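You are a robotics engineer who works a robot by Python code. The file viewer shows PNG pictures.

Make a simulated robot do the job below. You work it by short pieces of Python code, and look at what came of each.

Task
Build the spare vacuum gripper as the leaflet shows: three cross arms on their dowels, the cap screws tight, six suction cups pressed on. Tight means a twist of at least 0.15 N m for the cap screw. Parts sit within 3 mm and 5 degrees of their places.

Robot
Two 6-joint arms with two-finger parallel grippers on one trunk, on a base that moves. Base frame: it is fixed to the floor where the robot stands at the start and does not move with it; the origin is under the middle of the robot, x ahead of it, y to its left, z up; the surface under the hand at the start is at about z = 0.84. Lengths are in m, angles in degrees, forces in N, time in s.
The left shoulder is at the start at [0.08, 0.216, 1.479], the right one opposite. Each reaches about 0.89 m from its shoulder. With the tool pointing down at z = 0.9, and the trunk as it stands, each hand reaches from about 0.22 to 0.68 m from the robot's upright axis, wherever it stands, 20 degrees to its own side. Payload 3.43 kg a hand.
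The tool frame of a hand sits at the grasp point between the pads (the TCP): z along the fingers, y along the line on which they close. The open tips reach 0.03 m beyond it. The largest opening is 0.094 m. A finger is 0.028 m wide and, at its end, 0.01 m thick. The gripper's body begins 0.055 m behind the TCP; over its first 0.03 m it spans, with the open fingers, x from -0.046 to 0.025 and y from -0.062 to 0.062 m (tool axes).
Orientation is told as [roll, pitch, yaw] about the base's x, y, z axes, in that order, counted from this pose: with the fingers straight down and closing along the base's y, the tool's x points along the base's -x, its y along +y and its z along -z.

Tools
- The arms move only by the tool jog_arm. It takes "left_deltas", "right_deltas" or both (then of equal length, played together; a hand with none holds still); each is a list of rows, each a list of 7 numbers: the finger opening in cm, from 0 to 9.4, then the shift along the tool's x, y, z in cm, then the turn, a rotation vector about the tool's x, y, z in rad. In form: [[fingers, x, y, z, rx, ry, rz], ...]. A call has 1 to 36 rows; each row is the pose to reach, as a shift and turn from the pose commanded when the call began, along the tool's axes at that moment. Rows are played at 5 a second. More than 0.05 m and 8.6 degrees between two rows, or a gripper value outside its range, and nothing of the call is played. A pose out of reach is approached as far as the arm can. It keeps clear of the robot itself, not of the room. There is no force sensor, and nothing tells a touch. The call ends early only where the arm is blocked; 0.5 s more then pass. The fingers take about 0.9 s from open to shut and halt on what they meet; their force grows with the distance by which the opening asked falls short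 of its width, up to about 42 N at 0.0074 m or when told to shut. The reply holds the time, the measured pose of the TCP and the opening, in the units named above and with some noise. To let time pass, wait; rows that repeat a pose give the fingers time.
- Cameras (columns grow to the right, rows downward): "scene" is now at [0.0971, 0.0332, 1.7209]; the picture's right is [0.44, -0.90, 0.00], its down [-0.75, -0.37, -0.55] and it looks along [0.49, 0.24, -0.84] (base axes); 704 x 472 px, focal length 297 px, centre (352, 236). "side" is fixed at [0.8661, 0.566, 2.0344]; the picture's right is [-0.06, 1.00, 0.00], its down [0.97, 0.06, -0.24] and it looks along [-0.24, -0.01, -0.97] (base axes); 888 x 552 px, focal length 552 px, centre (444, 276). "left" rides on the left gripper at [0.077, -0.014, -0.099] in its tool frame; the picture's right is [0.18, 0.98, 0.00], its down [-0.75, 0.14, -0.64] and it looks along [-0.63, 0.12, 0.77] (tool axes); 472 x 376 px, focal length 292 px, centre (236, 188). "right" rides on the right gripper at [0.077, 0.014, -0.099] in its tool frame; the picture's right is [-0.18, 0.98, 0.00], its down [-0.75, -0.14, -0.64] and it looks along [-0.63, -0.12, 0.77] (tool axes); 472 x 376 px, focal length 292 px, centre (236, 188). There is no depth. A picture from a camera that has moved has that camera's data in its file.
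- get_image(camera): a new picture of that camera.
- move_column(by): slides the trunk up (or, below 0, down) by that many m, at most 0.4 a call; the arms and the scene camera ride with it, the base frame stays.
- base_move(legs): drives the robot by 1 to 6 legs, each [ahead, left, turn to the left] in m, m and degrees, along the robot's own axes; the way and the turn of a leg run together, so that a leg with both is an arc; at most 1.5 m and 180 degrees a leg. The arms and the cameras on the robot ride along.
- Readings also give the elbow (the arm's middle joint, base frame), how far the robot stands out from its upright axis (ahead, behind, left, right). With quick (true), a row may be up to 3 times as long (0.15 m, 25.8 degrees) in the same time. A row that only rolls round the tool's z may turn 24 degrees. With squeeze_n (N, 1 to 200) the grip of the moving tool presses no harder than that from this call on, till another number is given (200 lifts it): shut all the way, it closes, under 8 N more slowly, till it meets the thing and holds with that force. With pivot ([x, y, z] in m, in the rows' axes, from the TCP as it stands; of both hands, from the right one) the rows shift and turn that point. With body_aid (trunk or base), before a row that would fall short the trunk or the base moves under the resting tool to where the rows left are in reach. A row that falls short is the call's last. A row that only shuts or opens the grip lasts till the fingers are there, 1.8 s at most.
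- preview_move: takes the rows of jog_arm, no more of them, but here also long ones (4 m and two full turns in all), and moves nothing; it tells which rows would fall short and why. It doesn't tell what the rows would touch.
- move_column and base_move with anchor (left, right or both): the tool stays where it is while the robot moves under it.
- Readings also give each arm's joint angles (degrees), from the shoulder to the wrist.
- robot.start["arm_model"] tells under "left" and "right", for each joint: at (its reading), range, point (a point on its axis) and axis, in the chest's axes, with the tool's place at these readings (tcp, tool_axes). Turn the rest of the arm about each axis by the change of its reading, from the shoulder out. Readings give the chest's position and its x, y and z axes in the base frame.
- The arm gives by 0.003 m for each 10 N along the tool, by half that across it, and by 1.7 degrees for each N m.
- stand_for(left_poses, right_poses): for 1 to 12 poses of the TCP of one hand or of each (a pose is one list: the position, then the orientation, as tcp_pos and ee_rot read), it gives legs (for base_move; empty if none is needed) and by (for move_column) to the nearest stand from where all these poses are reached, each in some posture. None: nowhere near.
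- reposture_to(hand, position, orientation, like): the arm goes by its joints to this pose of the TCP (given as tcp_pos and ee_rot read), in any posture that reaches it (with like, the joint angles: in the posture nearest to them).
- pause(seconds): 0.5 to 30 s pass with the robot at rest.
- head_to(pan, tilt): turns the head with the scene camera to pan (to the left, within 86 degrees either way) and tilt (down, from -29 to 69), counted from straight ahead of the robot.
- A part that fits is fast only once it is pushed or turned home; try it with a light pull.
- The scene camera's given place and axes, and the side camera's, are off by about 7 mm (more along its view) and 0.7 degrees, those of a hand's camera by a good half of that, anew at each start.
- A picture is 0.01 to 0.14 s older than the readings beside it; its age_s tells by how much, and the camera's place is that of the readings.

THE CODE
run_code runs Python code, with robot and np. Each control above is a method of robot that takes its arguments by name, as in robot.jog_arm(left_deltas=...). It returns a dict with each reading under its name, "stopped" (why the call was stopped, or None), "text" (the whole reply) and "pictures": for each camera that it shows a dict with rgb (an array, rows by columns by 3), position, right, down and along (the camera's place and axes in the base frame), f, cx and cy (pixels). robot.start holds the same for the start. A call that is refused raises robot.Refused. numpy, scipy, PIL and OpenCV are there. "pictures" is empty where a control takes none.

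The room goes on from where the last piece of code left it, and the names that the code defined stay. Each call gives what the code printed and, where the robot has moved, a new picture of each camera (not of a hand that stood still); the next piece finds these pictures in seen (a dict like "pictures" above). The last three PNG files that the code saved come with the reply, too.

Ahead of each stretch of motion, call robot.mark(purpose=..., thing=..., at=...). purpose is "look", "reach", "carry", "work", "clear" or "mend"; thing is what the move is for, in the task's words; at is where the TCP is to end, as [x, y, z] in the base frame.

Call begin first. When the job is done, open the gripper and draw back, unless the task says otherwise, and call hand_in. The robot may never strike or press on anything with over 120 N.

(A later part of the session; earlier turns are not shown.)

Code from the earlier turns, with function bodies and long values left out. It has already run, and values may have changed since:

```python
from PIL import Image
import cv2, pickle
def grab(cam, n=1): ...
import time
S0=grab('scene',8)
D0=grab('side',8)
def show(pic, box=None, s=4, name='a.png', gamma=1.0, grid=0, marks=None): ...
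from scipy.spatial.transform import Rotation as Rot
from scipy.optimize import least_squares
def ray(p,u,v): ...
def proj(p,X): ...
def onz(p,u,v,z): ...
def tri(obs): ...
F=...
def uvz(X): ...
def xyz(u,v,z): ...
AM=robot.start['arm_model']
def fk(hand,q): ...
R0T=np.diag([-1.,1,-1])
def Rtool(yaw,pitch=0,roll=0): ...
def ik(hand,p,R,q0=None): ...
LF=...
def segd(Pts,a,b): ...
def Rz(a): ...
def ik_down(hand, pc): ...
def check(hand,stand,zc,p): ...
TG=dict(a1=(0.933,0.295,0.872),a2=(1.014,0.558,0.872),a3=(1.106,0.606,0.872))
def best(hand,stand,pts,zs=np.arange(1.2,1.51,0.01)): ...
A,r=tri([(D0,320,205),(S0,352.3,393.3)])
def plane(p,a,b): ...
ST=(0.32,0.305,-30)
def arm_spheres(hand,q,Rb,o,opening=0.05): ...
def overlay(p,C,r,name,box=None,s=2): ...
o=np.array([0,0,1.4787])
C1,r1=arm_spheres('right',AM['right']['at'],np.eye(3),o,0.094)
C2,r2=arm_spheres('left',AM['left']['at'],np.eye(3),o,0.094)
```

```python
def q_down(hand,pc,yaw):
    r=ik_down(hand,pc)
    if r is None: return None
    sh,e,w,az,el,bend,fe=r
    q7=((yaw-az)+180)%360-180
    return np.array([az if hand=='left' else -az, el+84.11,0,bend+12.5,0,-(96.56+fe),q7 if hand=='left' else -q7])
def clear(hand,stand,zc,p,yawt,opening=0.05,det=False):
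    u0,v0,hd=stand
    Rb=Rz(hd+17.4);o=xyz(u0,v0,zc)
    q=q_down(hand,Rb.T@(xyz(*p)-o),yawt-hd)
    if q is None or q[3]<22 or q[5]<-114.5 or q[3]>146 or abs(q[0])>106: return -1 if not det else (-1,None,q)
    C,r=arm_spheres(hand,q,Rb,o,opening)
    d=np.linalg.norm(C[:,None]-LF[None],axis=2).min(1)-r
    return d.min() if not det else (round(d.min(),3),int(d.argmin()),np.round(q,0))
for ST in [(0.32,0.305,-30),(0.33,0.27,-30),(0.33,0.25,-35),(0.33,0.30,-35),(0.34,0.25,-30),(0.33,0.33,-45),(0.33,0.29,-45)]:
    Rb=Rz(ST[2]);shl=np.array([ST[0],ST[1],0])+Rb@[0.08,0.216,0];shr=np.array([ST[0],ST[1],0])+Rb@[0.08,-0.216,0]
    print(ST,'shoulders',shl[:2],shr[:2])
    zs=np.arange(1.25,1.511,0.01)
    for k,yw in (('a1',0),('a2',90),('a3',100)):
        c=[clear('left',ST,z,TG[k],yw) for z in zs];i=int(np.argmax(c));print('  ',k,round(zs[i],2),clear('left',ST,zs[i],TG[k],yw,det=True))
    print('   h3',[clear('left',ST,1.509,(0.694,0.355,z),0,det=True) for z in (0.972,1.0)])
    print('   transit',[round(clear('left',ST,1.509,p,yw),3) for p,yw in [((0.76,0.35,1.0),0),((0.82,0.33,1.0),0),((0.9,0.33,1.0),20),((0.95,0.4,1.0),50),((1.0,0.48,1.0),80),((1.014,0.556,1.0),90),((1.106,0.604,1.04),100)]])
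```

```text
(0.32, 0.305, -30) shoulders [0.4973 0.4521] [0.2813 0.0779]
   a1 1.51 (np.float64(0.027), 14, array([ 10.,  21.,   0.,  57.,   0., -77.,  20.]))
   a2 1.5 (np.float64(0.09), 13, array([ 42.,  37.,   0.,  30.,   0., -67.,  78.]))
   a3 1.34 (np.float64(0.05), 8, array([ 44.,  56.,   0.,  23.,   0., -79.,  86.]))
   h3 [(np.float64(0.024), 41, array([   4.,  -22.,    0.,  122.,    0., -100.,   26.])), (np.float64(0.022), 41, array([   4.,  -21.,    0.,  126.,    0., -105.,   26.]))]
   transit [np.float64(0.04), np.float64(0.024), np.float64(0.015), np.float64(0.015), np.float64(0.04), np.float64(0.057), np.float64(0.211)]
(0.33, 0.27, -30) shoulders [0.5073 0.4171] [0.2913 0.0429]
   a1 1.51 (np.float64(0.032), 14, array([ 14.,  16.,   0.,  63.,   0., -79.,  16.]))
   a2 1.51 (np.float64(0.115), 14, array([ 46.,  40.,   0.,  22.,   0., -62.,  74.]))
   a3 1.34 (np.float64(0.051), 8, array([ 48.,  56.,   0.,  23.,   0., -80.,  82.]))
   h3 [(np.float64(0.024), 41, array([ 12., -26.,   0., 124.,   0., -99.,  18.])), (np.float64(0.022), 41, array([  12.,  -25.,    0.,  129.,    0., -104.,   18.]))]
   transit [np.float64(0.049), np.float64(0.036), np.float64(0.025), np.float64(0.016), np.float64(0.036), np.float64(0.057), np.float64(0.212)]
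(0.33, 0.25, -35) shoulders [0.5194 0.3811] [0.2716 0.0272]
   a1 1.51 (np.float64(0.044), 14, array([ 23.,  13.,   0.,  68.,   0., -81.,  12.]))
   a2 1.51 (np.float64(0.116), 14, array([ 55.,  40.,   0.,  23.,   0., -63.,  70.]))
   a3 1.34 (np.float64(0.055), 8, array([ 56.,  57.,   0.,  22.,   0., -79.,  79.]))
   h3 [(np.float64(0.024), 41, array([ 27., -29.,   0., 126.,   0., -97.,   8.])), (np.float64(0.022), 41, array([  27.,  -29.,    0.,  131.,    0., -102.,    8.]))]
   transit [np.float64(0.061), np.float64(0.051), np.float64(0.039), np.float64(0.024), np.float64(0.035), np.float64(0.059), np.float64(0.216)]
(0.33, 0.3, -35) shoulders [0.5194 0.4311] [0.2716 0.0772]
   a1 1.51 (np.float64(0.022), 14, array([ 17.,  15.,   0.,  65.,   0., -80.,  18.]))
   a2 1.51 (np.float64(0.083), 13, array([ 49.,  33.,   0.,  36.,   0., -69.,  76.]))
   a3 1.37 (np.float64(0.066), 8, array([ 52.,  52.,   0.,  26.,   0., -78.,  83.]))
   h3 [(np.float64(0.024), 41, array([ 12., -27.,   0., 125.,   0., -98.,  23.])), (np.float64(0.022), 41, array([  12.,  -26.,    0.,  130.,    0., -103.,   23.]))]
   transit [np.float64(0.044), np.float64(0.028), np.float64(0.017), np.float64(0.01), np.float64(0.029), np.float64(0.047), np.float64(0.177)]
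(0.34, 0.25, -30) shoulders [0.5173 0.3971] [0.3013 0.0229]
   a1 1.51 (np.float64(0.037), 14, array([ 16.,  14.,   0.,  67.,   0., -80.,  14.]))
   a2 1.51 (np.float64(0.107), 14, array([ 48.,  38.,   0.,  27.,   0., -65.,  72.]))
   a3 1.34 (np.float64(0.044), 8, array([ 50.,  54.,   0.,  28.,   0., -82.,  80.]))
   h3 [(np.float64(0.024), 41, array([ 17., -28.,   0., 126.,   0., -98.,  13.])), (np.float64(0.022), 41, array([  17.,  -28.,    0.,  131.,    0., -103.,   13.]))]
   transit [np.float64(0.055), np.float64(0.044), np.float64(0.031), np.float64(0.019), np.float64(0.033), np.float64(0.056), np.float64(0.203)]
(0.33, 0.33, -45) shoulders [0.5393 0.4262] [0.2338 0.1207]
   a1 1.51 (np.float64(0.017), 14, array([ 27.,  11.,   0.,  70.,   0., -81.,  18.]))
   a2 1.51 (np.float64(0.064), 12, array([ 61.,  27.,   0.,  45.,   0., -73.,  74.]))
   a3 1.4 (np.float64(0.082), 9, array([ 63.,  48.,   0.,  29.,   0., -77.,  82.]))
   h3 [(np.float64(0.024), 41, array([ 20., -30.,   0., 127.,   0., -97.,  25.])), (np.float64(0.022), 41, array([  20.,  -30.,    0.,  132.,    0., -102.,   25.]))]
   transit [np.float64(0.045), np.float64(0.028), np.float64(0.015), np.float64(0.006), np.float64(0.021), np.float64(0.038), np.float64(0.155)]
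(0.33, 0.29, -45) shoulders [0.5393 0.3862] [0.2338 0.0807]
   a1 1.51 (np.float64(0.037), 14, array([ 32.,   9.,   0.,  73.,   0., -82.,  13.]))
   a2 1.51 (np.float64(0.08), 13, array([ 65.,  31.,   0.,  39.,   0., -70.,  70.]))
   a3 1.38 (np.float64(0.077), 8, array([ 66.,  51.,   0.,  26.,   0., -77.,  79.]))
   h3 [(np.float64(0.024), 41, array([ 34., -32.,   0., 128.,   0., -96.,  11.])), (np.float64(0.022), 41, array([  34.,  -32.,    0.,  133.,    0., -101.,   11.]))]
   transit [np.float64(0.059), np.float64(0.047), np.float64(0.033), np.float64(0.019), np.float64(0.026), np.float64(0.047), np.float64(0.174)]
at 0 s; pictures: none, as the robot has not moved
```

```python
from scipy.spatial.transform import Slerp
LOG=[]
last={'r':robot.start}
def pose(hand,r=None):
    r=r or last['r']
    e=r[hand+'_ee_rot']
    return np.array(r[hand+'_tcp_pos'],float), Rot.from_euler('xyz',e,degrees=True).as_matrix()@R0T
def keep(r):
    if 'left_tcp_pos' in r: last['r']=r; LOG.append(r)
    if r.get('stopped'): print('STOPPED:',r['stopped'])
    return r
def RT(yawt,pitch=0,roll=0):  # table-frame yaw
    return Rz(17.4+yawt)@Rot.from_euler('xyz',[roll,pitch,0],degrees=True).as_matrix()@R0T
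def yaw_t(R):
    M=R@R0T; return np.degrees(np.arctan2(M[1,0],M[0,0]))-17.4
def plan(p0,R0,g0,wps,vmax=0.04,wmax=7.5,acc=0.016,blend=0.03,vend=None,wroll=None):
    """wps: list of (p,R,g). returns list of (p,R,g) samples, smooth"""
    P=[np.array(p0)]+[np.array(w[0]) for w in wps];Rs=[R0]+[w[1] for w in wps];G=[g0]+[w[2] for w in wps]
    k=vmax/np.radians(wmax)
    seg=[max(np.linalg.norm(P[i+1]-P[i]),k*Rot.from_matrix(Rs[i+1]@Rs[i].T).magnitude(),1e-5) for i in range(len(wps))]
    S=np.r_[0,np.cumsum(seg)];L=S[-1]
    sl=Slerp(S,Rot.from_matrix(np.array(Rs)));P=np.array(P)
    def at(s):
        b=min(blend,s,L-s)
        ss=np.clip(s+np.linspace(-b,b,9),0,L)
        p=np.array([np.interp(ss,S,P[:,j]).mean() for j in range(3)])
        return p,sl(ss).mean().as_matrix(),float(np.interp(s,S,G))
    ve=acc*0.5 if vend is None else vend
    n=1
    while True:
        i=np.arange(n);v=np.minimum(np.minimum(vmax,acc*(i+0.7)),ve+acc*(n-1-i)*0.7)
        if v.sum()>=L: break
        n+=1
    s=np.cumsum(v)*L/v.sum()
    return [at(min(x,L)) for x in s]
def rows_of(p0,R0,samples):
    return [[float(np.clip(g*100,0,9.4))]+list(map(float,R0.T@(p-p0)*100))+list(map(float,Rot.from_matrix(R0.T@R).as_rotvec())) for p,R,g in samples]
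def stand_now():
    r=last['r'];ax=np.array(r['chest axes']).T;return ax,np.array(r['chest position'])
def path_clear(hand,samples,Rb=None,o=None):
    if Rb is None: Rb,o=stand_now()
    out=[]
    for p,R,g in samples:
        M=Rb.T@R@R0T
        q=q_down(hand,Rb.T@(p-o),np.degrees(np.arctan2(M[1,0],M[0,0])))
        if q is None: out.append((-1,0,0,0,0));continue
        C,r=arm_spheres(hand,q,Rb,o,g)
        d=np.linalg.norm(C[:,None]-LF[None],axis=2).min(1)-r
        out.append((d.min(),d.argmin(),q[3],q[5],q[6]))
    out=np.array(out);i=out[:,0].argmin()
    return dict(n=len(samples),clear=round(out[i,0],3),row=int(i),sph=int(out[i,1]),elbow=(round(out[:,2].min()),round(out[:,2].max())),q6min=round(out[:,3].min(),1),q7=(round(out[:,4].min()),round(out[:,4].max())))
ST=(0.335,0.25,-32)
Rb=Rz(ST[2]+17.4);ob=xyz(ST[0],ST[1],0)
pl=Rb.T@(xyz(0.665,0.25,1.03)-ob);print('left in robot frame',pl)
turn=np.radians(ST[2]+17.4);leg=Rz(-np.degrees(turn)/2)@ob/(np.sin(turn/2)/(turn/2));print(leg)
for s in np.linspace(0.2,1,5):
    t=turn*s;o=Rz(np.degrees(t)/2)@leg*s*np.sin(t/2)/(t/2);R_=Rz(np.degrees(t))
    print(uvz(o),uvz(R_@pl+o),path_clear('left',[(R_@pl+o,R_@Rtool(32),0.046)],R_,o+[0,0,1.509]))
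robot.mark(purpose='reach',thing='first cross arm',at=list(xyz(0.933,0.293,0.872)))
r=keep(robot.move_column(by=0.03));print(r['text'])
p0,R0=pose('left')
sm=plan(p0,R0,0.094,[(pl,Rtool(32),0.046)])
r=keep(robot.jog_arm(left_deltas=rows_of(p0,R0,sm)));print(r['text'])
for k,v in r['pictures'].items(): print(k,v['position'],v['along'],v['age_s'])
```

```text
left in robot frame [0.2799 0.1749 1.03  ]
[0.2004 0.3681 0.    ]
[0.0617 0.0567 0.    ] [0.3849 0.1235 1.03  ] {'n': 1, 'clear': np.float64(0.337), 'row': 0, 'sph': 36, 'elbow': (133, 133), 'q6min': np.float64(-110.0), 'q7': (44, 44)}
[0.1263 0.1102 0.    ] [0.4524 0.1604 1.03  ] {'n': 1, 'clear': np.float64(0.271), 'row': 0, 'sph': 36, 'elbow': (133, 133), 'q6min': np.float64(-110.0), 'q7': (44, 44)}
[0.1934 0.1603 0.    ] [0.5217 0.1939 1.03  ] {'n': 1, 'clear': np.float64(0.21), 'row': 0, 'sph': 36, 'elbow': (133, 133), 'q6min': np.float64(-110.0), 'q7': (44, 44)}
[0.2631 0.207  0.    ] [0.5926 0.2238 1.03  ] {'n': 1, 'clear': np.float64(0.157), 'row': 0, 'sph': 36, 'elbow': (133, 133), 'q6min': np.float64(-110.0), 'q7': (44, 44)}
[0.335 0.25  0.   ] [0.665 0.25  1.03 ] {'n': 1, 'clear': np.float64(0.122), 'row': 0, 'sph': 19, 'elbow': (133, 133), 'q6min': np.float64(-110.0), 'q7': (44, 44)}
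clock: 1.1
left_tcp_pos: [0.2281, 0.2235, 1.0302]
left_ee_rot: [-0.1, -0.1, 0.0]
left_opening: 0.0941
left_joint angles: [2.7, -33.3, 0.0, 138.8, 0.1, -105.5, -2.6]
left_elbow: [-0.0909, 0.2097, 1.1865]
right_tcp_pos: [0.6377, -0.0265, 1.1786]
right_ee_rot: [0.0, -0.1, 0.1]
right_opening: 0.094
right_joint angles: [-18.8, 45.9, 0.0, 69.3, 0.0, -115.1, 18.7]
right_elbow: [0.3509, -0.1224, 1.2829]
trunk travel left (down, up): [-0.84, 0.0]
robot x, y, heading: [0.0006, 0.0019, -0.1]
stands out: [0.688, 0.332, 0.305, 0.304]
chest position: [0.0011, 0.0, 1.5085]
chest axes: [[1.0, 0.0, -0.0004], [0.0, 1.0, -0.0001], [0.0004, 0.0001, 1.0]]
head pan, tilt: [26.4, 56.9]
clock: 3.2
left_tcp_pos: [0.2796, 0.1727, 1.0299]
left_ee_rot: [0.2, 0.0, 32.0]
left_opening: 0.0509
left_joint angles: [-12.1, -22.7, 0.0, 132.9, -0.2, -110.3, 44.1]
left_elbow: [-0.0212, 0.2373, 1.1603]
right_tcp_pos: [0.6376, -0.0264, 1.179]
right_ee_rot: [0.0, -0.1, 0.1]
right_opening: 0.094
right_joint angles: [-18.8, 45.9, 0.0, 69.3, 0.0, -115.1, 18.7]
right_elbow: [0.3509, -0.1224, 1.2829]
left joints allow a turn about the tool's z of: [210.0, -120.0]
trunk travel left (down, up): [-0.84, 0.0]
robot x, y, heading: [0.0006, 0.0019, -0.1]
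stands out: [0.688, 0.332, 0.305, 0.304]
chest position: [0.0009, 0.0, 1.5085]
chest axes: [[1.0, 0.0, -0.0002], [0.0, 1.0, -0.0001], [0.0002, 0.0001, 1.0]]
head pan, tilt: [26.4, 56.9]
at 3 s; pictures: scene, right, left, side
```

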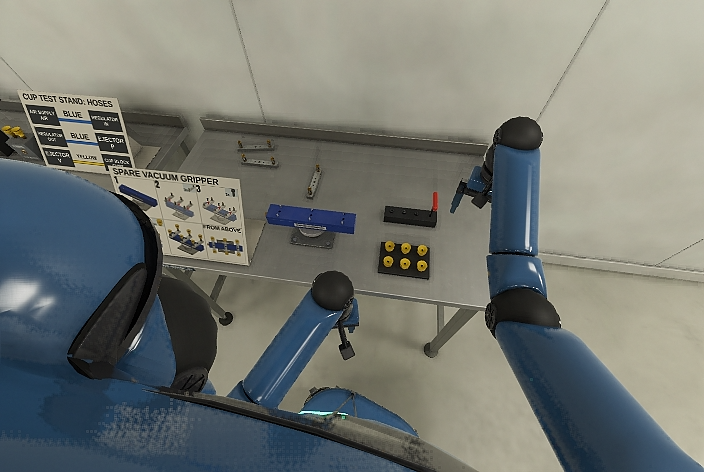

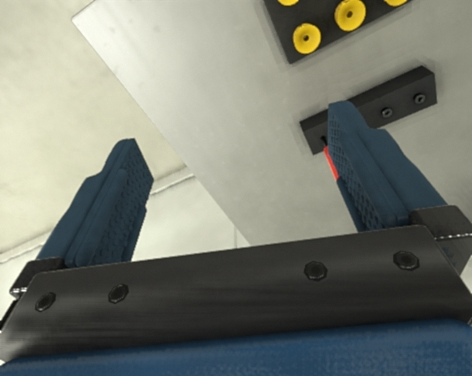

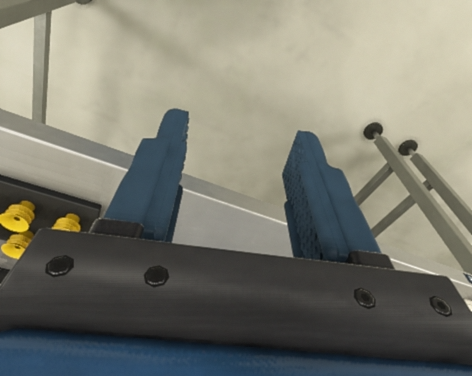

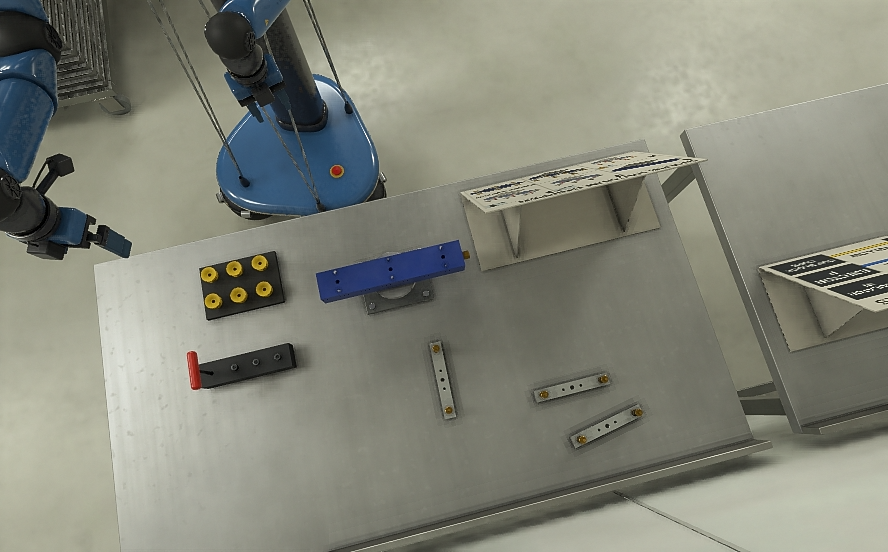

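```python
L1=grab('left',4);R1=grab('right',4)
print(L1['position'],L1['along'],R1['position'],R1['along'])
show(L1,(0,170,110,290),9,'a.png',gamma=0.7,grid=10)
robot.mark(purpose='reach',thing='first cross arm',at=list(xyz(0.665,0.25,1.03)))
r=keep(robot.base_move(legs=[[float(leg[0]),float(leg[1]),float(np.degrees(turn))]]));print(r['text'])
print(uvz(r['chest position']),r['robot x, y, heading'][2]-17.4,uvz(r['left_tcp_pos']),uvz(r['right_tcp_pos']))
```

```text
[0.2219 0.1178 1.1294] [ 0.4705  0.438  -0.766 ] [ 0.5605 -0.0119  1.278 ] [ 0.6316 -0.1185 -0.7662]
clock: 6.3
left_tcp_pos: [0.5484, 0.4325, 1.0283]
left_ee_rot: [0.2, 0.0, 18.0]
left_opening: 0.0458
left_joint angles: [-12.1, -22.7, 0.0, 132.8, -0.2, -110.3, 44.0]
left_elbow: [0.2671, 0.5683, 1.1625]
right_tcp_pos: [0.8482, 0.1525, 1.1796]
right_ee_rot: [-0.1, 0.0, -14.1]
right_opening: 0.094
right_joint angles: [-18.8, 45.9, 0.0, 69.3, 0.0, -115.1, 18.7]
right_elbow: [0.5456, 0.1263, 1.2841]
trunk travel left (down, up): [-0.84, 0.0]
robot x, y, heading: [0.2312, 0.3338, -14.2]
stands out: [0.689, 0.408, 0.356, 0.355]
chest position: [0.2357, 0.3344, 1.5095]
chest axes: [[0.9702, -0.2423, -0.0009], [0.2423, 0.9702, -0.0013], [0.0012, 0.001, 1.0]]
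head pan, tilt: [26.4, 56.9]
[0.3249 0.2486 1.5095] -31.599999999999998 [0.6526 0.2487 1.0283] [ 0.855  -0.1081  1.1796]
at 6 s; pictures: scene, right, left, side, a.png
```

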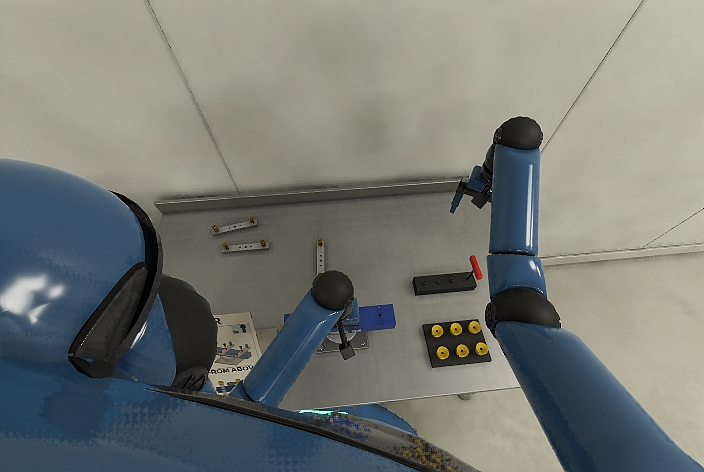

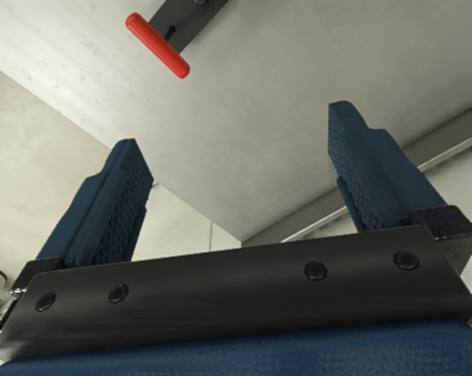

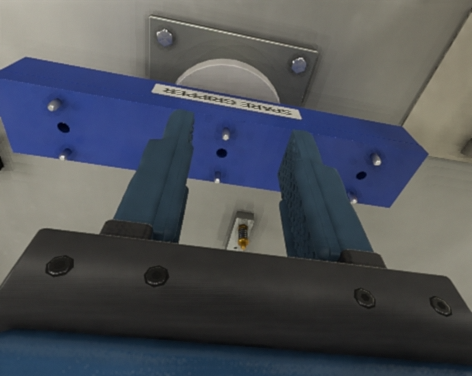

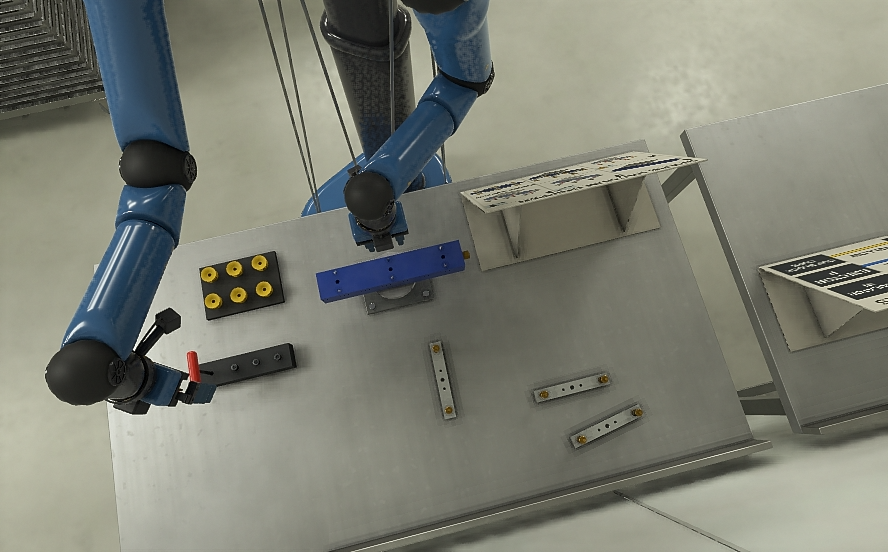

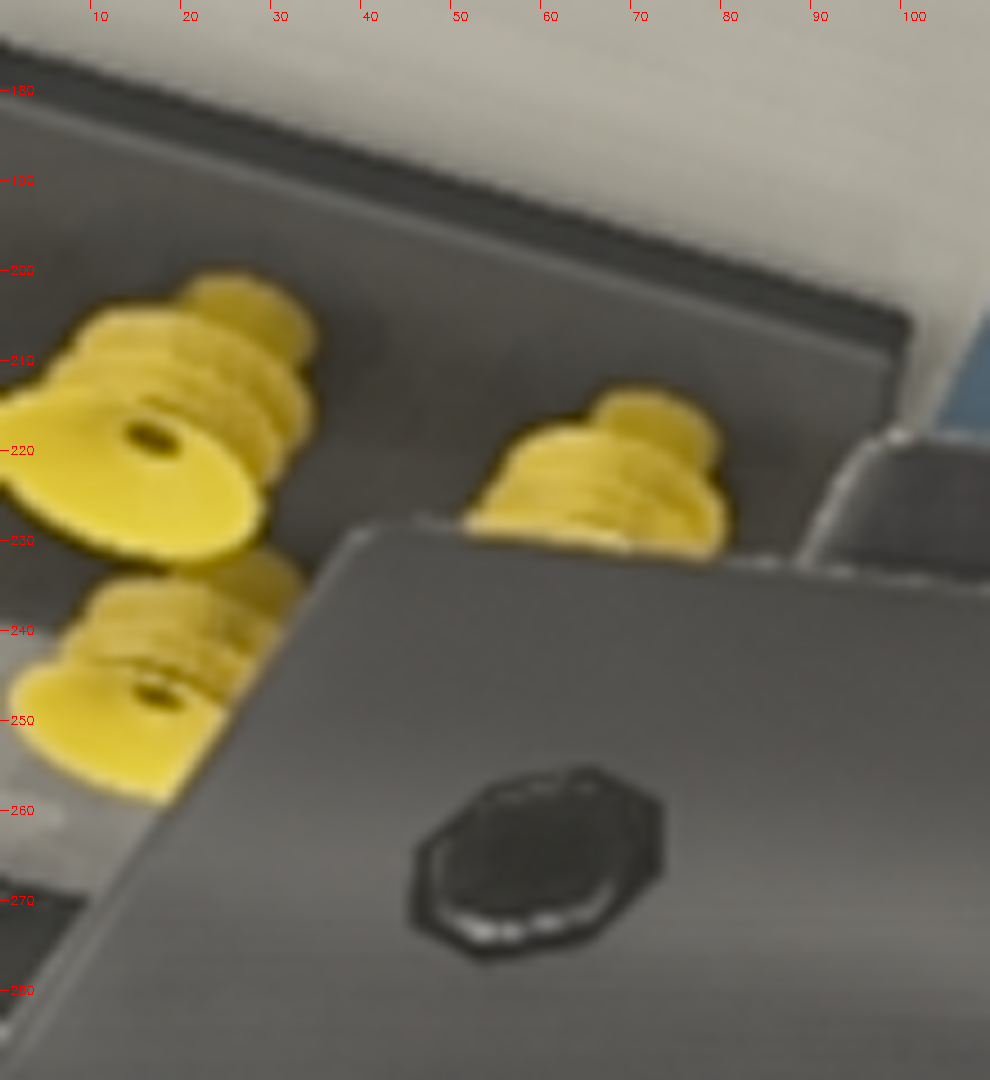

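```python
L2=grab('left',6);R2=grab('right',4);S2=grab('scene',4);D2=grab('side',4)
for p in (L2,seen['left'],R2,seen['right']): print(p['position'],p['along'],p['right'],p['age_s'])
show(L2,(0,40,240,220),6,'a.png',gamma=0.7,grid=10)
show(L2,(200,90,440,260),6,'b.png',gamma=0.7,grid=10)
```

```text
[0.48   0.3945 1.1276] [ 0.5628  0.3098 -0.7663] [-0.479   0.8779  0.0031] 0.019
[0.48   0.3945 1.1276] [ 0.5628  0.3098 -0.7663] [-0.479   0.8779  0.0031] 0.019
[0.7769 0.1864 1.2776] [ 0.5835 -0.2683 -0.7665] [ 0.416   0.9093 -0.0017] 0.016
[0.7769 0.1864 1.2776] [ 0.5835 -0.2683 -0.7665] [ 0.416   0.9093 -0.0017] 0.016
at 6 s; pictures: a.png, b.png
```

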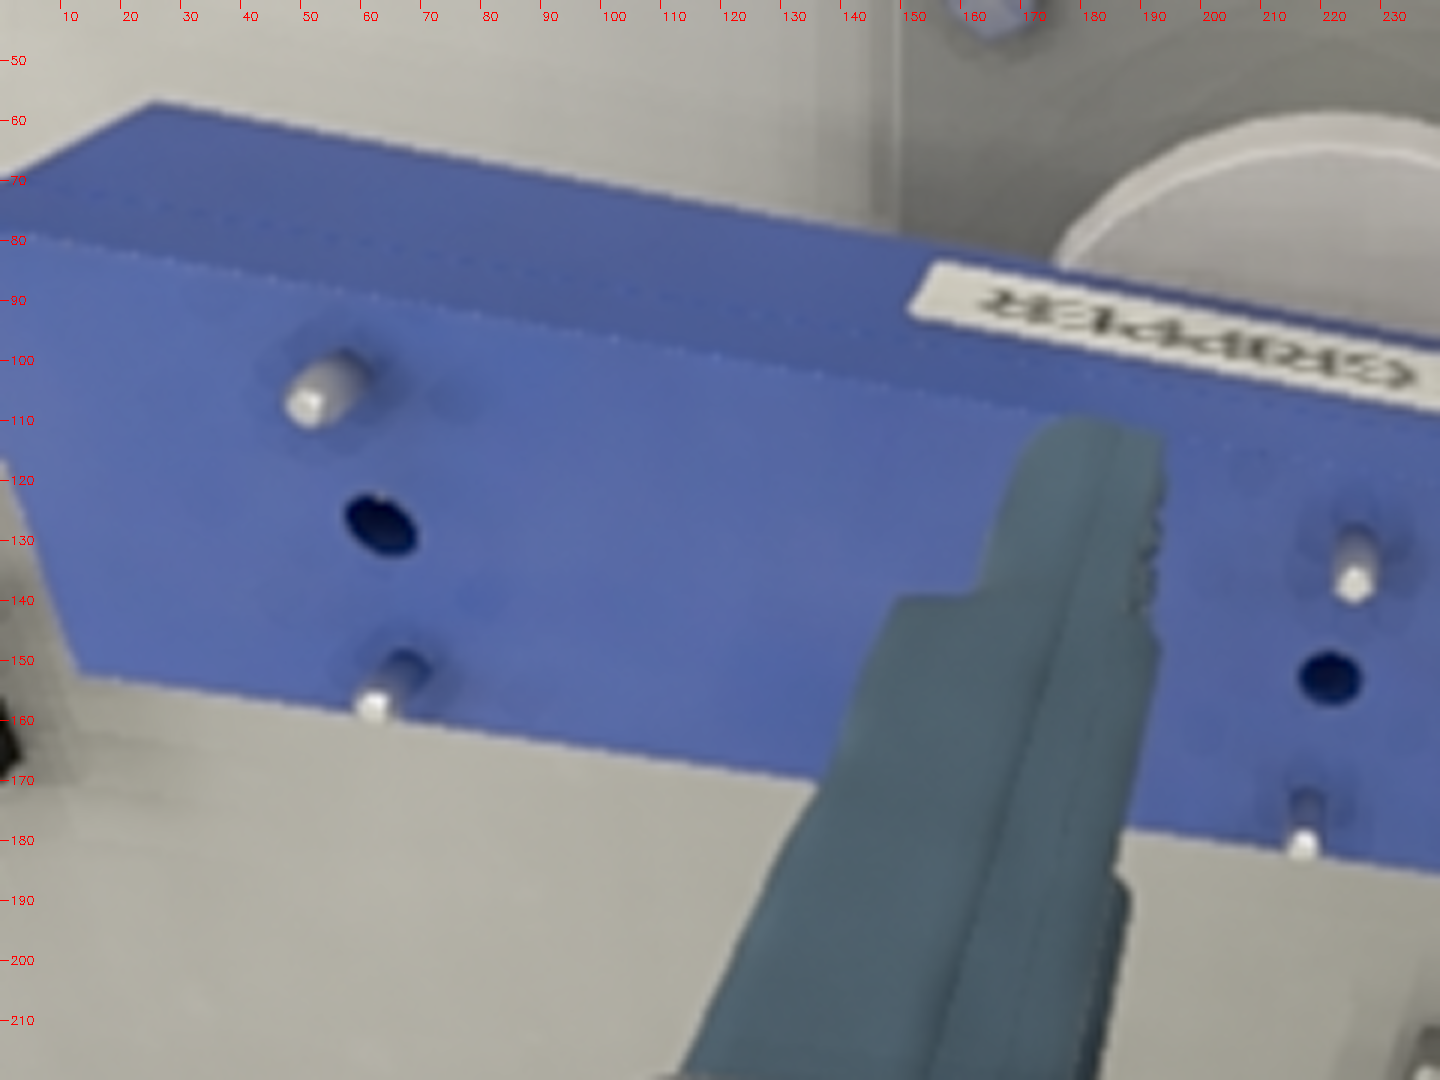

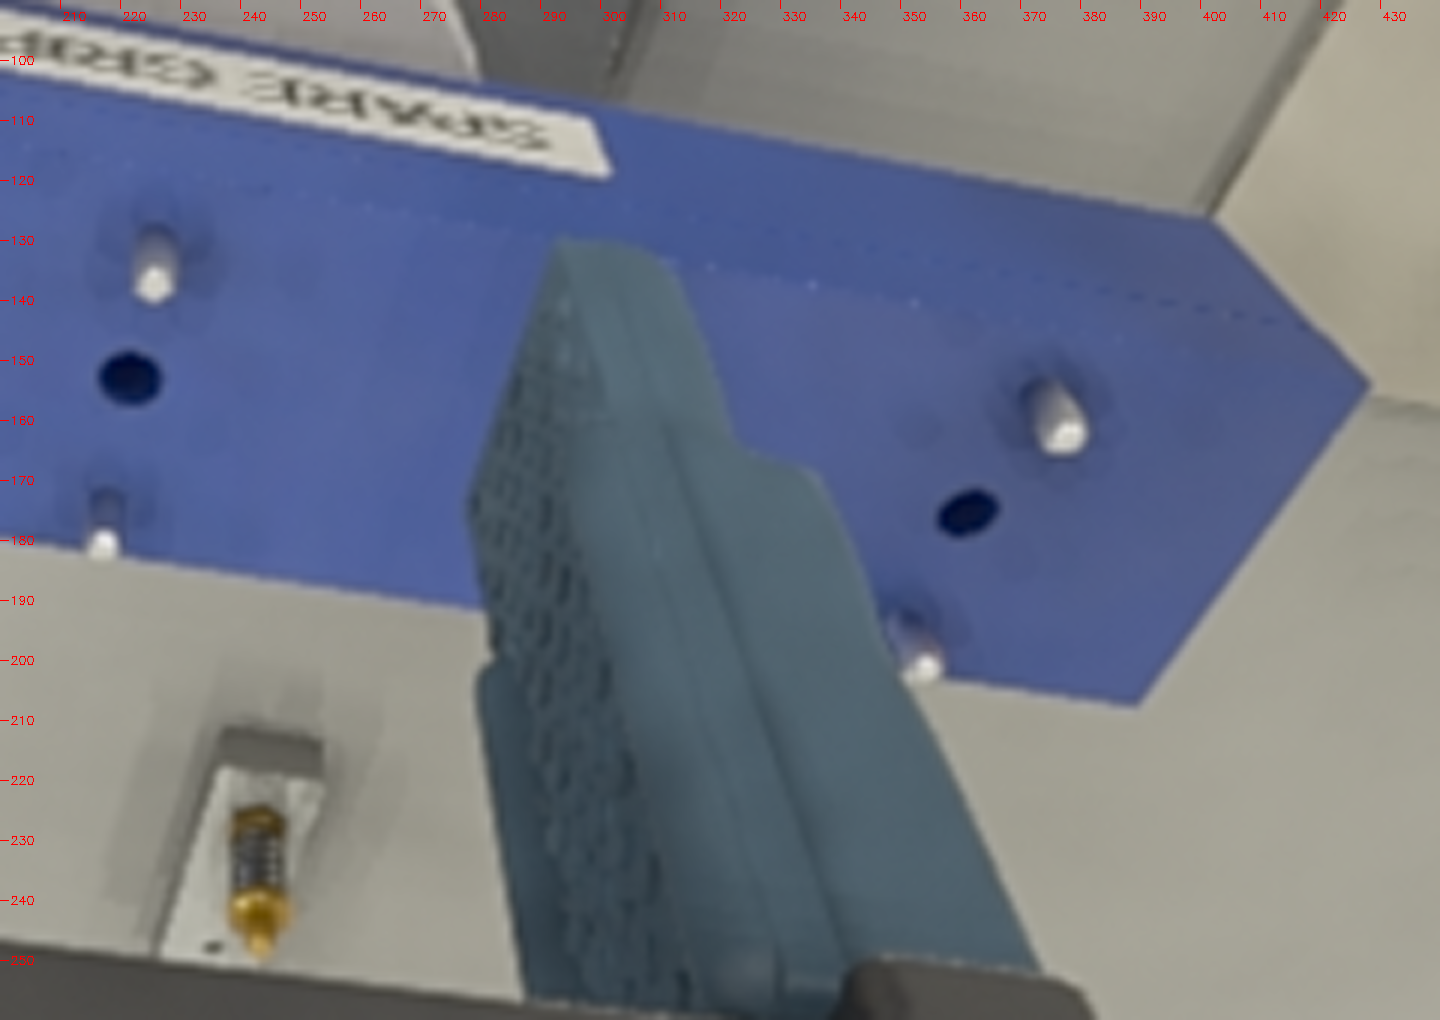

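```python
from scipy import ndimage as ndi
def blob(p,u,v,rad,mode='dark',ch=None,lev=0.5,ret=False):
    a=np.asarray(p['rgb'],np.float32)
    g=a.mean(2) if ch is None else (a@np.array(ch,np.float32))
    if mode=='dark': g=-g
    R=int(np.ceil(rad*1.7+2));s=8
    x0=int(round(u))-R;y0=int(round(v))-R
    gp=np.pad(g,40,mode='edge')
    c=gp[y0+40:y0+40+2*R,x0+40:x0+40+2*R]
    c=cv2.resize(c,None,fx=s,fy=s,interpolation=cv2.INTER_CUBIC)
    yy,xx=np.mgrid[:c.shape[0],:c.shape[1]];X=x0+(xx+0.5)/s;Y=y0+(yy+0.5)/s
    d=np.hypot(X-u,Y-v)
    bg=np.median(c[(d>rad*1.25+0.5)&(d<rad*1.7+2)]);fg=np.percentile(c[d<rad],80)
    m=(c>bg+lev*(fg-bg))&(d<rad*1.7+1.5)
    lab,n=ndi.label(m);ids=lab[d<rad*0.8];ids=ids[ids>0]
    if len(ids)==0: return None
    m=ndi.binary_fill_holes(lab==np.bincount(ids).argmax())
    out=np.array([X[m].mean(),Y[m].mean()])
    if ret:
        w=np.sqrt(np.linalg.eigvalsh(np.cov(X[m],Y[m])))*4
        return out,w
    return out
VIEWS={}
def addview(name,cam,p,obs,pre=False):
    VIEWS[name]=dict(cam=cam,p=p,obs={k:(np.array(v[:2],float),(v[2] if len(v)>2 else 0.25)) for k,v in obs.items()},pre=pre)
def B(p,u,v,rad,sig=0.15,**k):
    c=blob(p,u,v,rad,**k);return (c[0],c[1],sig)
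oD={k:v[0]+(0.4,) for k,v in F.items() if k not in ('key','nip1n','nip1f','keyhole')}
oS={k:v[1]+(0.45,) for k,v in F.items() if k not in ('key','nip1n','nip1f','keyhole')}
for k in ('h1','h2','h3','a1','a2','a3'): oD[k]=B(D0,*F[k][0],1.9)
for k in ('c_n1','c_n2','c_n3','c_f1','c_f2','c_f3'): oD[k]=B(D0,*F[k][0],1.5,0.2)
for k,uv in dict(a1n=(440.7,370.8),a1f=(444.4,388.6),a2n=(563.3,389.6),a2f=(580.8,385.2),a3n=(599,429.9),a3f=(615.3,421.9)).items(): oD[k]=B(D0,*uv,1.3)
oD.update(d1n=(334.9,271.9,0.5),d1f=(338.6,290.4,0.5),d2n=(387.8,259.5,0.5),d2f=(391.9,277.2,0.5),d3n=(440.6,247.3,0.5),d3f=(445.3,265.3,0.5))
addview('D0','side',D0,oD);addview('S0','scene',S0,oS,pre=True)
addview('R0','right',R0,dict(c_f1=B(R0,310.7,44.3,3,0.3),c_f2=B(R0,357.5,19.2,3,0.3),s2=(395.5,122.3,0.4),s3=(430.6,108.2,0.4),tray_fr=(293.5,71.2,0.4)),pre=True)
oL=dict(h1=B(L2,63.5,127.5,5.5),h2=B(L2,221.7,153,5),h3=B(L2,361.3,175.5,4.7),beam_fr=(12.8,152.2,0.4),beam_fl=(389.7,207.9,0.4),beam_nl=(428.7,153.8,0.4),
        d1n=(51.2,107.8,0.4),d1f=(62.2,157.7,0.4),d2n=(225.8,137.5,0.4),d2f=(217.2,180.8,0.4),d3n=(377.7,162.8,0.4),d3f=(354.2,201.3,0.4))
addview('L2','left',L2,oL)
for k in ('h1','h2','h3'): print(k,oL[k],blob(L2,*oL[k][:2],5,ret=True)[1],uvz(tri([(D0,*oD[k][:2]),(L2,*oL[k][:2])])[0]),tri([(D0,*oD[k][:2]),(L2,*oL[k][:2])])[1])
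show(S2,(200,205,500,380),5,'a.png',gamma=0.7,grid=10)
show(R2,(110,0,250,90),8,'b.png',gamma=0.6,grid=10)
```

```text
Traceback (most recent call last):
  File "code20", line 36, in <module>
    addview('R0','right',R0,dict(c_f1=B(R0,310.7,44.3,3,0.3),c_f2=B(R0,357.5,19.2,3,0.3),s2=(395.5,122.3,0.4),s3=(430.6,108.2,0.4),tray_fr=(293.5,71.2,0.4)),pre=True)
                                      ~^^^^^^^^^^^^^^^^^^^^^
  File "code20", line 28, in B
    c=blob(p,u,v,rad,**k);return (c[0],c[1],sig)
  File "code20", line 4, in blob
    a=np.asarray(p['rgb'],np.float32)
                 ~^^^^^^^
IndexError: only integers, slices (`:`), ellipsis (`...`), numpy.newaxis (`None`) and integer or boolean arrays are valid indices
at 6 s; pictures: none, as the robot has not moved
```

```python
RP0=robot.start['pictures']['right']
addview('R0','right',RP0,dict(c_f1=B(RP0,310.7,44.3,3,0.3),c_f2=B(RP0,357.5,19.2,3,0.3),s2=(395.5,122.3,0.4),s3=(430.6,108.2,0.4),tray_fr=(293.5,71.2,0.4)),pre=True)
oL=dict(h1=B(L2,63.5,127.5,5.5),h2=B(L2,221.7,153,5),h3=B(L2,361.3,175.5,4.7),beam_fr=(12.8,152.2,0.4),beam_fl=(389.7,207.9,0.4),beam_nl=(428.7,153.8,0.4),
        d1n=(51.2,107.8,0.4),d1f=(62.2,157.7,0.4),d2n=(225.8,137.5,0.4),d2f=(217.2,180.8,0.4),d3n=(377.7,162.8,0.4),d3f=(354.2,201.3,0.4))
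addview('L2','left',L2,oL)
for k in ('h1','h2','h3'): print(k,oL[k],blob(L2,*oL[k][:2],5,ret=True)[1],uvz(tri([(D0,*oD[k][:2]),(L2,*oL[k][:2])])[0]),tri([(D0,*oD[k][:2]),(L2,*oL[k][:2])])[1])
show(S2,(200,205,500,380),5,'a.png',gamma=0.7,grid=10)
show(R2,(110,0,250,90),8,'b.png',gamma=0.6,grid=10)
```

```text
h1 (np.float64(63.55662515402218), np.float64(127.68281332511881), 0.15) [ 8.5678 13.2153] [0.6965 0.1338 0.9432] [array([0.1, 0. ]), array([-0.4, -0.1])]
h2 (np.float64(221.74891385968675), np.float64(153.10186923406994), 0.15) [ 8.8484 10.4902] [0.6968 0.2451 0.9424] [array([ 0.6, -0.2]), array([-1.8, -0.1])]
h3 (np.float64(361.3067312678247), np.float64(175.56797705470572), 0.15) [ 7.2402 10.6289] [0.6963 0.3561 0.9439] [array([ 0.8, -1. ]), array([-3.6,  0.6])]
at 6 s; pictures: a.png, b.png
```

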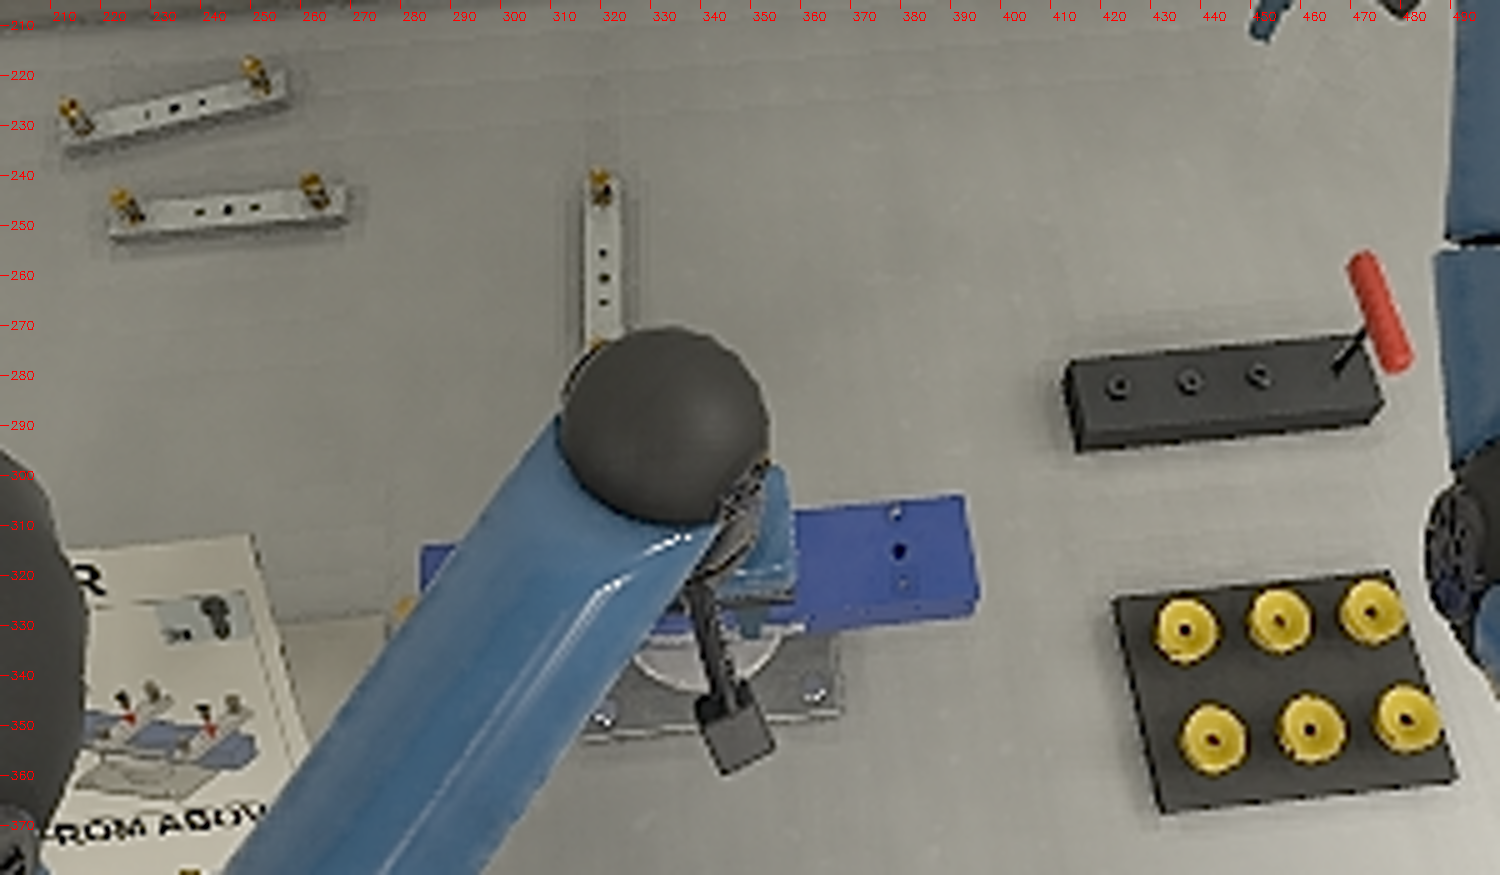

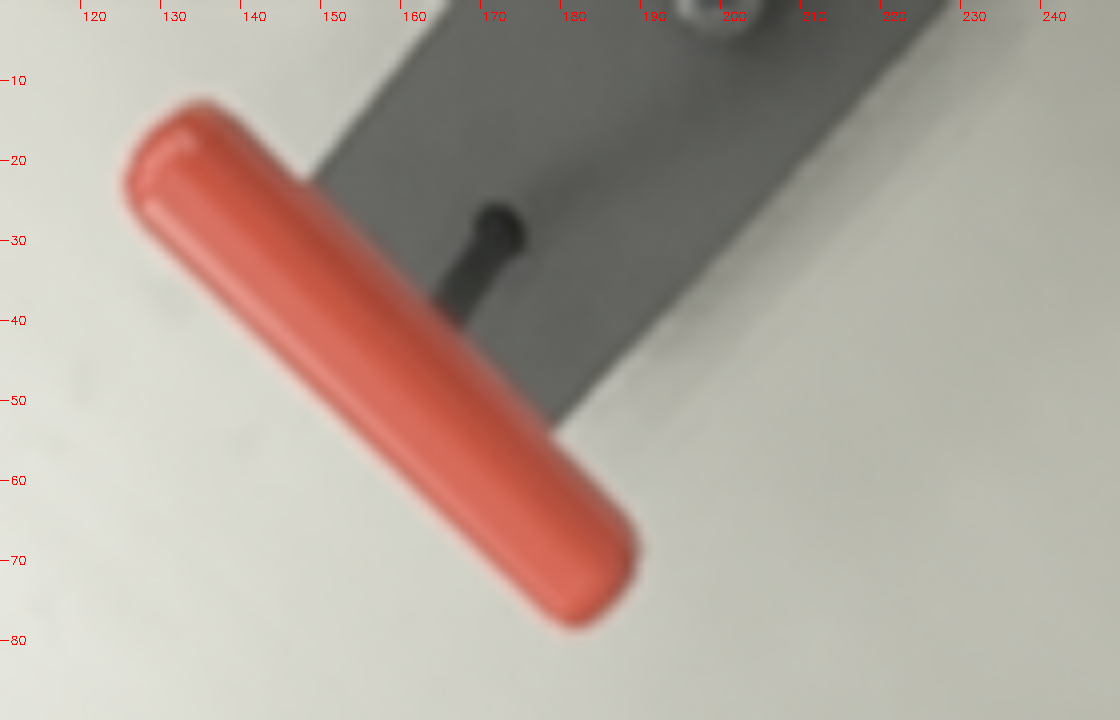

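```python
from scipy.sparse import lil_matrix
def campose(p): return np.array(p['position'],float), Rot.from_matrix(np.array([p['right'],p['down'],p['along']]).T).as_matrix()
CAMS=['side','scene','left','right']
SIGM=dict(side=(0.005,0.5),scene=(0.005,0.5),left=(0.0025,0.3),right=(0.0025,0.3))
BA={}
def apply_err(o,Rc,m,e=None):
    o=o+Rc@m[:3];Rc=Rc@Rot.from_rotvec(m[3:]).as_matrix()
    if e is not None:
        o=o+e[:3];Rc=Rot.from_rotvec(e[3:]).as_matrix()@Rc
    return o,Rc
def mkcam(p,o,Rc):
    q=dict(p);q.update(position=o,right=Rc[:,0],down=Rc[:,1],along=Rc[:,2]);return q
def run_ba(extra=None,verbose=True,sp=0.0007,sr=0.08):
    vn=list(VIEWS)
    cnt={}
    for n in vn:
        for k in VIEWS[n]['obs']: cnt.setdefault(k,[]).append(n)
    pn=[k for k in cnt if len(cnt[k])>=2]
    pi={k:i for i,k in enumerate(pn)}
    Xi=np.array([BA['X'][k] if k in BA.get('X',{}) else tri([(VIEWS[n]['p'],*VIEWS[n]['obs'][k][0]) for n in cnt[k]])[0] for k in pn])
    base=[campose(VIEWS[n]['p']) for n in vn]
    ob=[]
    for n in vn:
        ks=[k for k in VIEWS[n]['obs'] if k in pi]
        ob.append((ks,np.array([pi[k] for k in ks],int),np.array([VIEWS[n]['obs'][k][0] for k in ks]).reshape(-1,2),np.array([VIEWS[n]['obs'][k][1] for k in ks])))
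    nv=len(vn)
    def unpack(x): return x[:24].reshape(4,6)*1e-3,x[24:30]*1e-3,x[30:30+6*nv].reshape(nv,6)*1e-3,Xi+x[30+6*nv:].reshape(-1,3)*1e-3
    def cam_i(i,M,pre,E):
        v=VIEWS[vn[i]]
        o,Rc=apply_err(*base[i],M[CAMS.index(v['cam'])],E[i])
        if v['pre']:
            Rp=Rot.from_rotvec(pre[3:]).as_matrix();o=Rp@o+pre[:3];Rc=Rp@Rc
        return o,Rc
    def res(x,det=False):
        M,pre,E,X=unpack(x);out=[];D={}
        for i,n in enumerate(vn):
            o,Rc=cam_i(i,M,pre,E);p=VIEWS[n]['p'];ks,idx,uv,sg=ob[i]
            c=(X[idx]-o)@Rc
            r=np.c_[p['cx']+p['f']*c[:,0]/c[:,2],p['cy']+p['f']*c[:,1]/c[:,2]]-uv
            out.append((r/sg[:,None]).ravel());D[n]=(ks,r)
            s=0.01 if VIEWS[n]['cam']=='side' else 1
            out.append(np.r_[E[i,:3]/(sp*s),E[i,3:]/np.radians(sr*s)])
        for j,c in enumerate(CAMS): out.append(np.r_[M[j,:3]/SIGM[c][0],M[j,3:]/np.radians(SIGM[c][1])])
        out.append(pre/np.array([0.003,0.003,0.0005,0.0005,0.0005,0.003]))
        if extra: out.append(extra({k:X[i] for k,i in pi.items()},dict(zip(CAMS,M))))
        return D if det else np.concatenate(out)
    s=least_squares(res,np.zeros(30+6*nv+3*len(pn)),loss='soft_l1',f_scale=2.0,max_nfev=30)
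    M,pre,E,X=unpack(s.x)
    BA.update(M=dict(zip(CAMS,M)),pre=pre,X={k:X[i] for k,i in pi.items()},E=dict(zip(vn,E)),cam={n:mkcam(VIEWS[n]['p'],*cam_i(i,M,pre,E)) for i,n in enumerate(vn)})
    cov=np.linalg.pinv(s.jac.T@s.jac);sd=np.sqrt(np.diag(cov));BA['sd']={k:sd[30+6*nv+3*i:33+6*nv+3*i] for k,i in pi.items()}
    if verbose:
        for j,c in enumerate(CAMS): print(c,'mm',np.round(M[j,:3]*1e3,1),'+-',np.round(sd[6*j:6*j+3],1),'deg',np.round(np.degrees(M[j,3:]),2),'+-',np.round(np.degrees(sd[6*j+3:6*j+6]*1e-3),2))
        print('pre',np.round(pre*1e3,1))
        for n,(ks,r) in res(s.x,True).items():
            if len(ks):
                e=np.linalg.norm(r,axis=1);print(n,'rms %.2f'%np.sqrt((e**2).mean()),'worst',ks[e.argmax()],np.round(r[e.argmax()],2),'E',np.round(BA['E'][n][:3]*1e3,1),np.round(np.degrees(BA['E'][n][3:]),2))
def cor(p,cam): return mkcam(p,*apply_err(*campose(p),BA['M'][cam]))
def px(s,x0,y0,X,Y): return (x0+X/s,y0+Y/s)
f=lambda X,Y: px(5,200,205,X,Y)
o2=dict(a1=B(S2,*f(604,278),1.2,0.3),a2=B(S2,*f(228,209),1.2,0.3),a3=B(S2,*f(174,107),1.2,0.3),h1=B(S2,*f(899,551),1.4,0.3),
 c_n1=B(S2,*f(1406,719),1.2,0.3),c_n2=B(S2,*f(1310,730),1.2,0.3),c_n3=B(S2,*f(1213,740),1.2,0.3),c_f1=B(S2,*f(1371,612),1.2,0.3),c_f2=B(S2,*f(1279,621),1.2,0.3),c_f3=B(S2,*f(1185,630),1.2,0.3),
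 s1=f(1260,374)+(0.5,),s2=f(1190,380)+(0.5,),s3=f(1119,385)+(0.5,),a1n=B(S2,*f(604,302),1,0.35),a1f=B(S2,*f(603,253),1,0.35),a2n=B(S2,*f(255,207),1,0.35),a2f=B(S2,*f(200,212),1,0.35),
 beam_fr=f(964,495)+(0.5,),tray_nr=f(1458,777)+(0.6,),tray_fl=f(1113,598)+(0.6,))
addview('S2','scene',S2,o2)
def flat(X,M):
    out=[]
    for grp in (['h1','h2','h3','beam_fr','beam_fl','beam_nl','beam_nr'],['a1','a2','a3','a1n','a1f','a2n','a2f','a3n','a3f'],['c_n1','c_n2','c_n3','c_f1','c_f2','c_f3'],['s1','s2','s3'],['d1n','d1f','d2n','d2f','d3n','d3f'],['tray_nr','tray_nl','tray_fr','tray_fl']):
        z=np.array([X[k][2] for k in grp if k in X]);out+=list((z-z.mean())/0.0002)
    return np.array(out)
t=time.time();run_ba(flat);print(time.time()-t)
for k,X in BA['X'].items(): print(k,uvz(X),np.round(BA['sd'][k],1))
```

```text
side mm [ 1.1 -1.1 -2.9] +- [3.7 4.3 4.3] deg [ 0.28 -0.06 -0.65] +- [0.23 0.19 0.19]
scene mm [-3.7 -4.5 11.4] +- [3.1 3.5 3.2] deg [ 0.27 -0.31  0.33] +- [0.21 0.19 0.2 ]
left mm [-0.9 -2.   0.3] +- [2.1 2.3 2.1] deg [ 0.13 -0.08 -0.  ] +- [0.28 0.22 0.18]
right mm [-0.3  0.5 -2. ] +- [2.1 2.2 2.3] deg [-0.07  0.11  0.12] +- [0.27 0.26 0.24]
pre [-1.4 -0.2  0.1  0.  -0.1 -0.7]
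D0 rms 0.23 worst d1f [-0.26 -0.49] E [-0.  0.  0.] [0. 0. 0.]
S0 rms 0.25 worst beam_nr [-0.5   0.07] E [-0. -0.  0.] [-0.01  0.   -0.01]
R0 rms 0.11 worst s2 [0.06 0.2 ] E [-0.1 -0.   0.1] [ 0.01 -0.01 -0.  ]
L2 rms 0.09 worst beam_fl [-0.17  0.01] E [-0.1 -0.1 -0.1] [-0.01  0.01 -0.  ]
S2 rms 0.23 worst s3 [0.3  0.47] E [ 0.1  0.1 -0.1] [ 0.02 -0.01  0.  ]
6.533743143081665
h1 [0.6926 0.1343 0.9449] [2.2 2.1 2.8]
h2 [0.6921 0.2445 0.9449] [2.2 2.1 2.8]
h3 [0.6916 0.3549 0.945 ] [2.3 2.4 2.8]
a1 [0.928  0.2974 0.8537] [2.6 2.5 3.6]
a2 [1.0068 0.5587 0.8537] [3.  3.5 3.6]
a3 [1.0988 0.607  0.8537] [3.3 3.9 3.6]
c_n1 [ 0.5938 -0.1425  0.874 ] [2.5 2.7 3.2]
c_n2 [ 0.5935 -0.0873  0.874 ] [2.4 2.5 3.2]
c_n3 [ 0.5933 -0.0322  0.874 ] [2.4 2.4 3.2]
c_f1 [ 0.6541 -0.1423  0.874 ] [2.4 2.6 3.2]
c_f2 [ 0.6537 -0.087   0.8741] [2.4 2.4 3.2]
c_f3 [ 0.6534 -0.0318  0.8741] [2.3 2.3 3.2]
s1 [ 0.8043 -0.1164  0.8813] [2.6 2.6 3.1]
s2 [ 0.8038 -0.0715  0.8813] [2.5 2.4 3.1]
s3 [ 0.8041 -0.0263  0.8813] [2.5 2.4 3.1]
beam_nr [0.6645 0.0941 0.9449] [2.3 2.3 2.8]
beam_fr [0.7206 0.0944 0.945 ] [2.2 2.2 2.8]
beam_nl [0.6633 0.3944 0.9449] [2.4 2.5 2.8]
beam_fl [0.7194 0.3949 0.9449] [2.4 2.6 2.8]
tray_nr [ 0.5644 -0.1717  0.8489] [2.6 2.9 3.4]
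tray_nl [ 0.5635 -0.0019  0.8488] [2.5 2.5 3.4]
tray_fr [ 0.6831 -0.1713  0.8489] [2.6 2.7 3.4]
tray_fl [ 0.6825 -0.0005  0.8489] [2.4 2.4 3.4]
a1n [0.909  0.298  0.8537] [2.6 2.5 3.6]
a1f [0.9468 0.297  0.8537] [2.6 2.6 3.6]
a2n [1.0071 0.5396 0.8537] [3.  3.5 3.6]
a2f [1.007  0.5779 0.8537] [3.1 3.6 3.6]
d1n [0.6739 0.1339 0.9536] [2.2 2.1 2.8]
d1f [0.7121 0.1338 0.9536] [2.2 2.1 2.8]
d2n [0.6736 0.2445 0.9536] [2.2 2.1 2.8]
d2f [0.7115 0.2445 0.9536] [2.3 2.2 2.8]
d3n [0.673  0.3551 0.9537] [2.3 2.4 2.8]
d3f [0.7113 0.3554 0.9536] [2.4 2.4 2.8]
at 6 s; pictures: none, as the robot has not moved
```

```python
def go(hand,wps,g0=None,dry=False,p0R0=None,minclear=0.012,**kw):
    jk={k:kw.pop(k) for k in ('squeeze_n',) if k in kw}
    hold=kw.pop('hold',0)
    p0,Rr=p0R0 if p0R0 is not None else pose(hand)
    if g0 is None: g0=GRIP[hand]
    sm=plan(p0,Rr,g0,wps,**kw)
    sm=sm+[sm[-1]]*hold
    c=path_clear(hand,sm);print(c)
    rows=rows_of(p0,Rr,sm)
    if dry:
        print(robot.preview_move(**{hand+'_deltas':rows})['text']);return
    assert c['clear']>minclear,'too close'
    r=keep(robot.jog_arm(**{hand+'_deltas':rows},**jk))
    GRIP[hand]=sm[-1][2];CMD[hand]=(sm[-1][0],sm[-1][1])
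    rep(hand);return r
def rep(hand):
    r=last['r'];p,R=pose(hand)
    print('t',r['clock'],hand,'uvz',uvz(p),'rot',r[hand+'_ee_rot'],'yaw_t %.1f'%yaw_t(R),'open',r[hand+'_opening'],'q',r[hand+'_joint angles'],'chest',r['chest position'][2])
GRIP=dict(left=0.046,right=0.094);CMD={}
robot.mark(purpose='reach',thing='first cross arm',at=list(xyz(0.928,0.2974,0.874)))
wps=[(xyz(0.85,0.285,1.01),RT(-1),0.046),(xyz(0.922,0.2974,0.93),RT(-1.8),0.046)]
r=go('left',wps,blend=0.05)
L3=grab('left',5)
show(L3,(130,60,350,270),5,'a.png',gamma=0.8,grid=10)
```

```text
{'n': 11, 'clear': np.float64(0.041), 'row': 10, 'sph': 14, 'elbow': (80, 132), 'q6min': np.float64(-110.6), 'q7': (11, 42)}
t 9.0 left uvz [0.9208 0.2964 0.9308] rot [0.1, 0.2, 15.4] yaw_t -2.0 open 0.0458 q [18.9, 11.6, 0.0, 80.4, -0.1, -92.2, 10.5] chest 1.5087
at 9 s; pictures: scene, left, side, a.png
```

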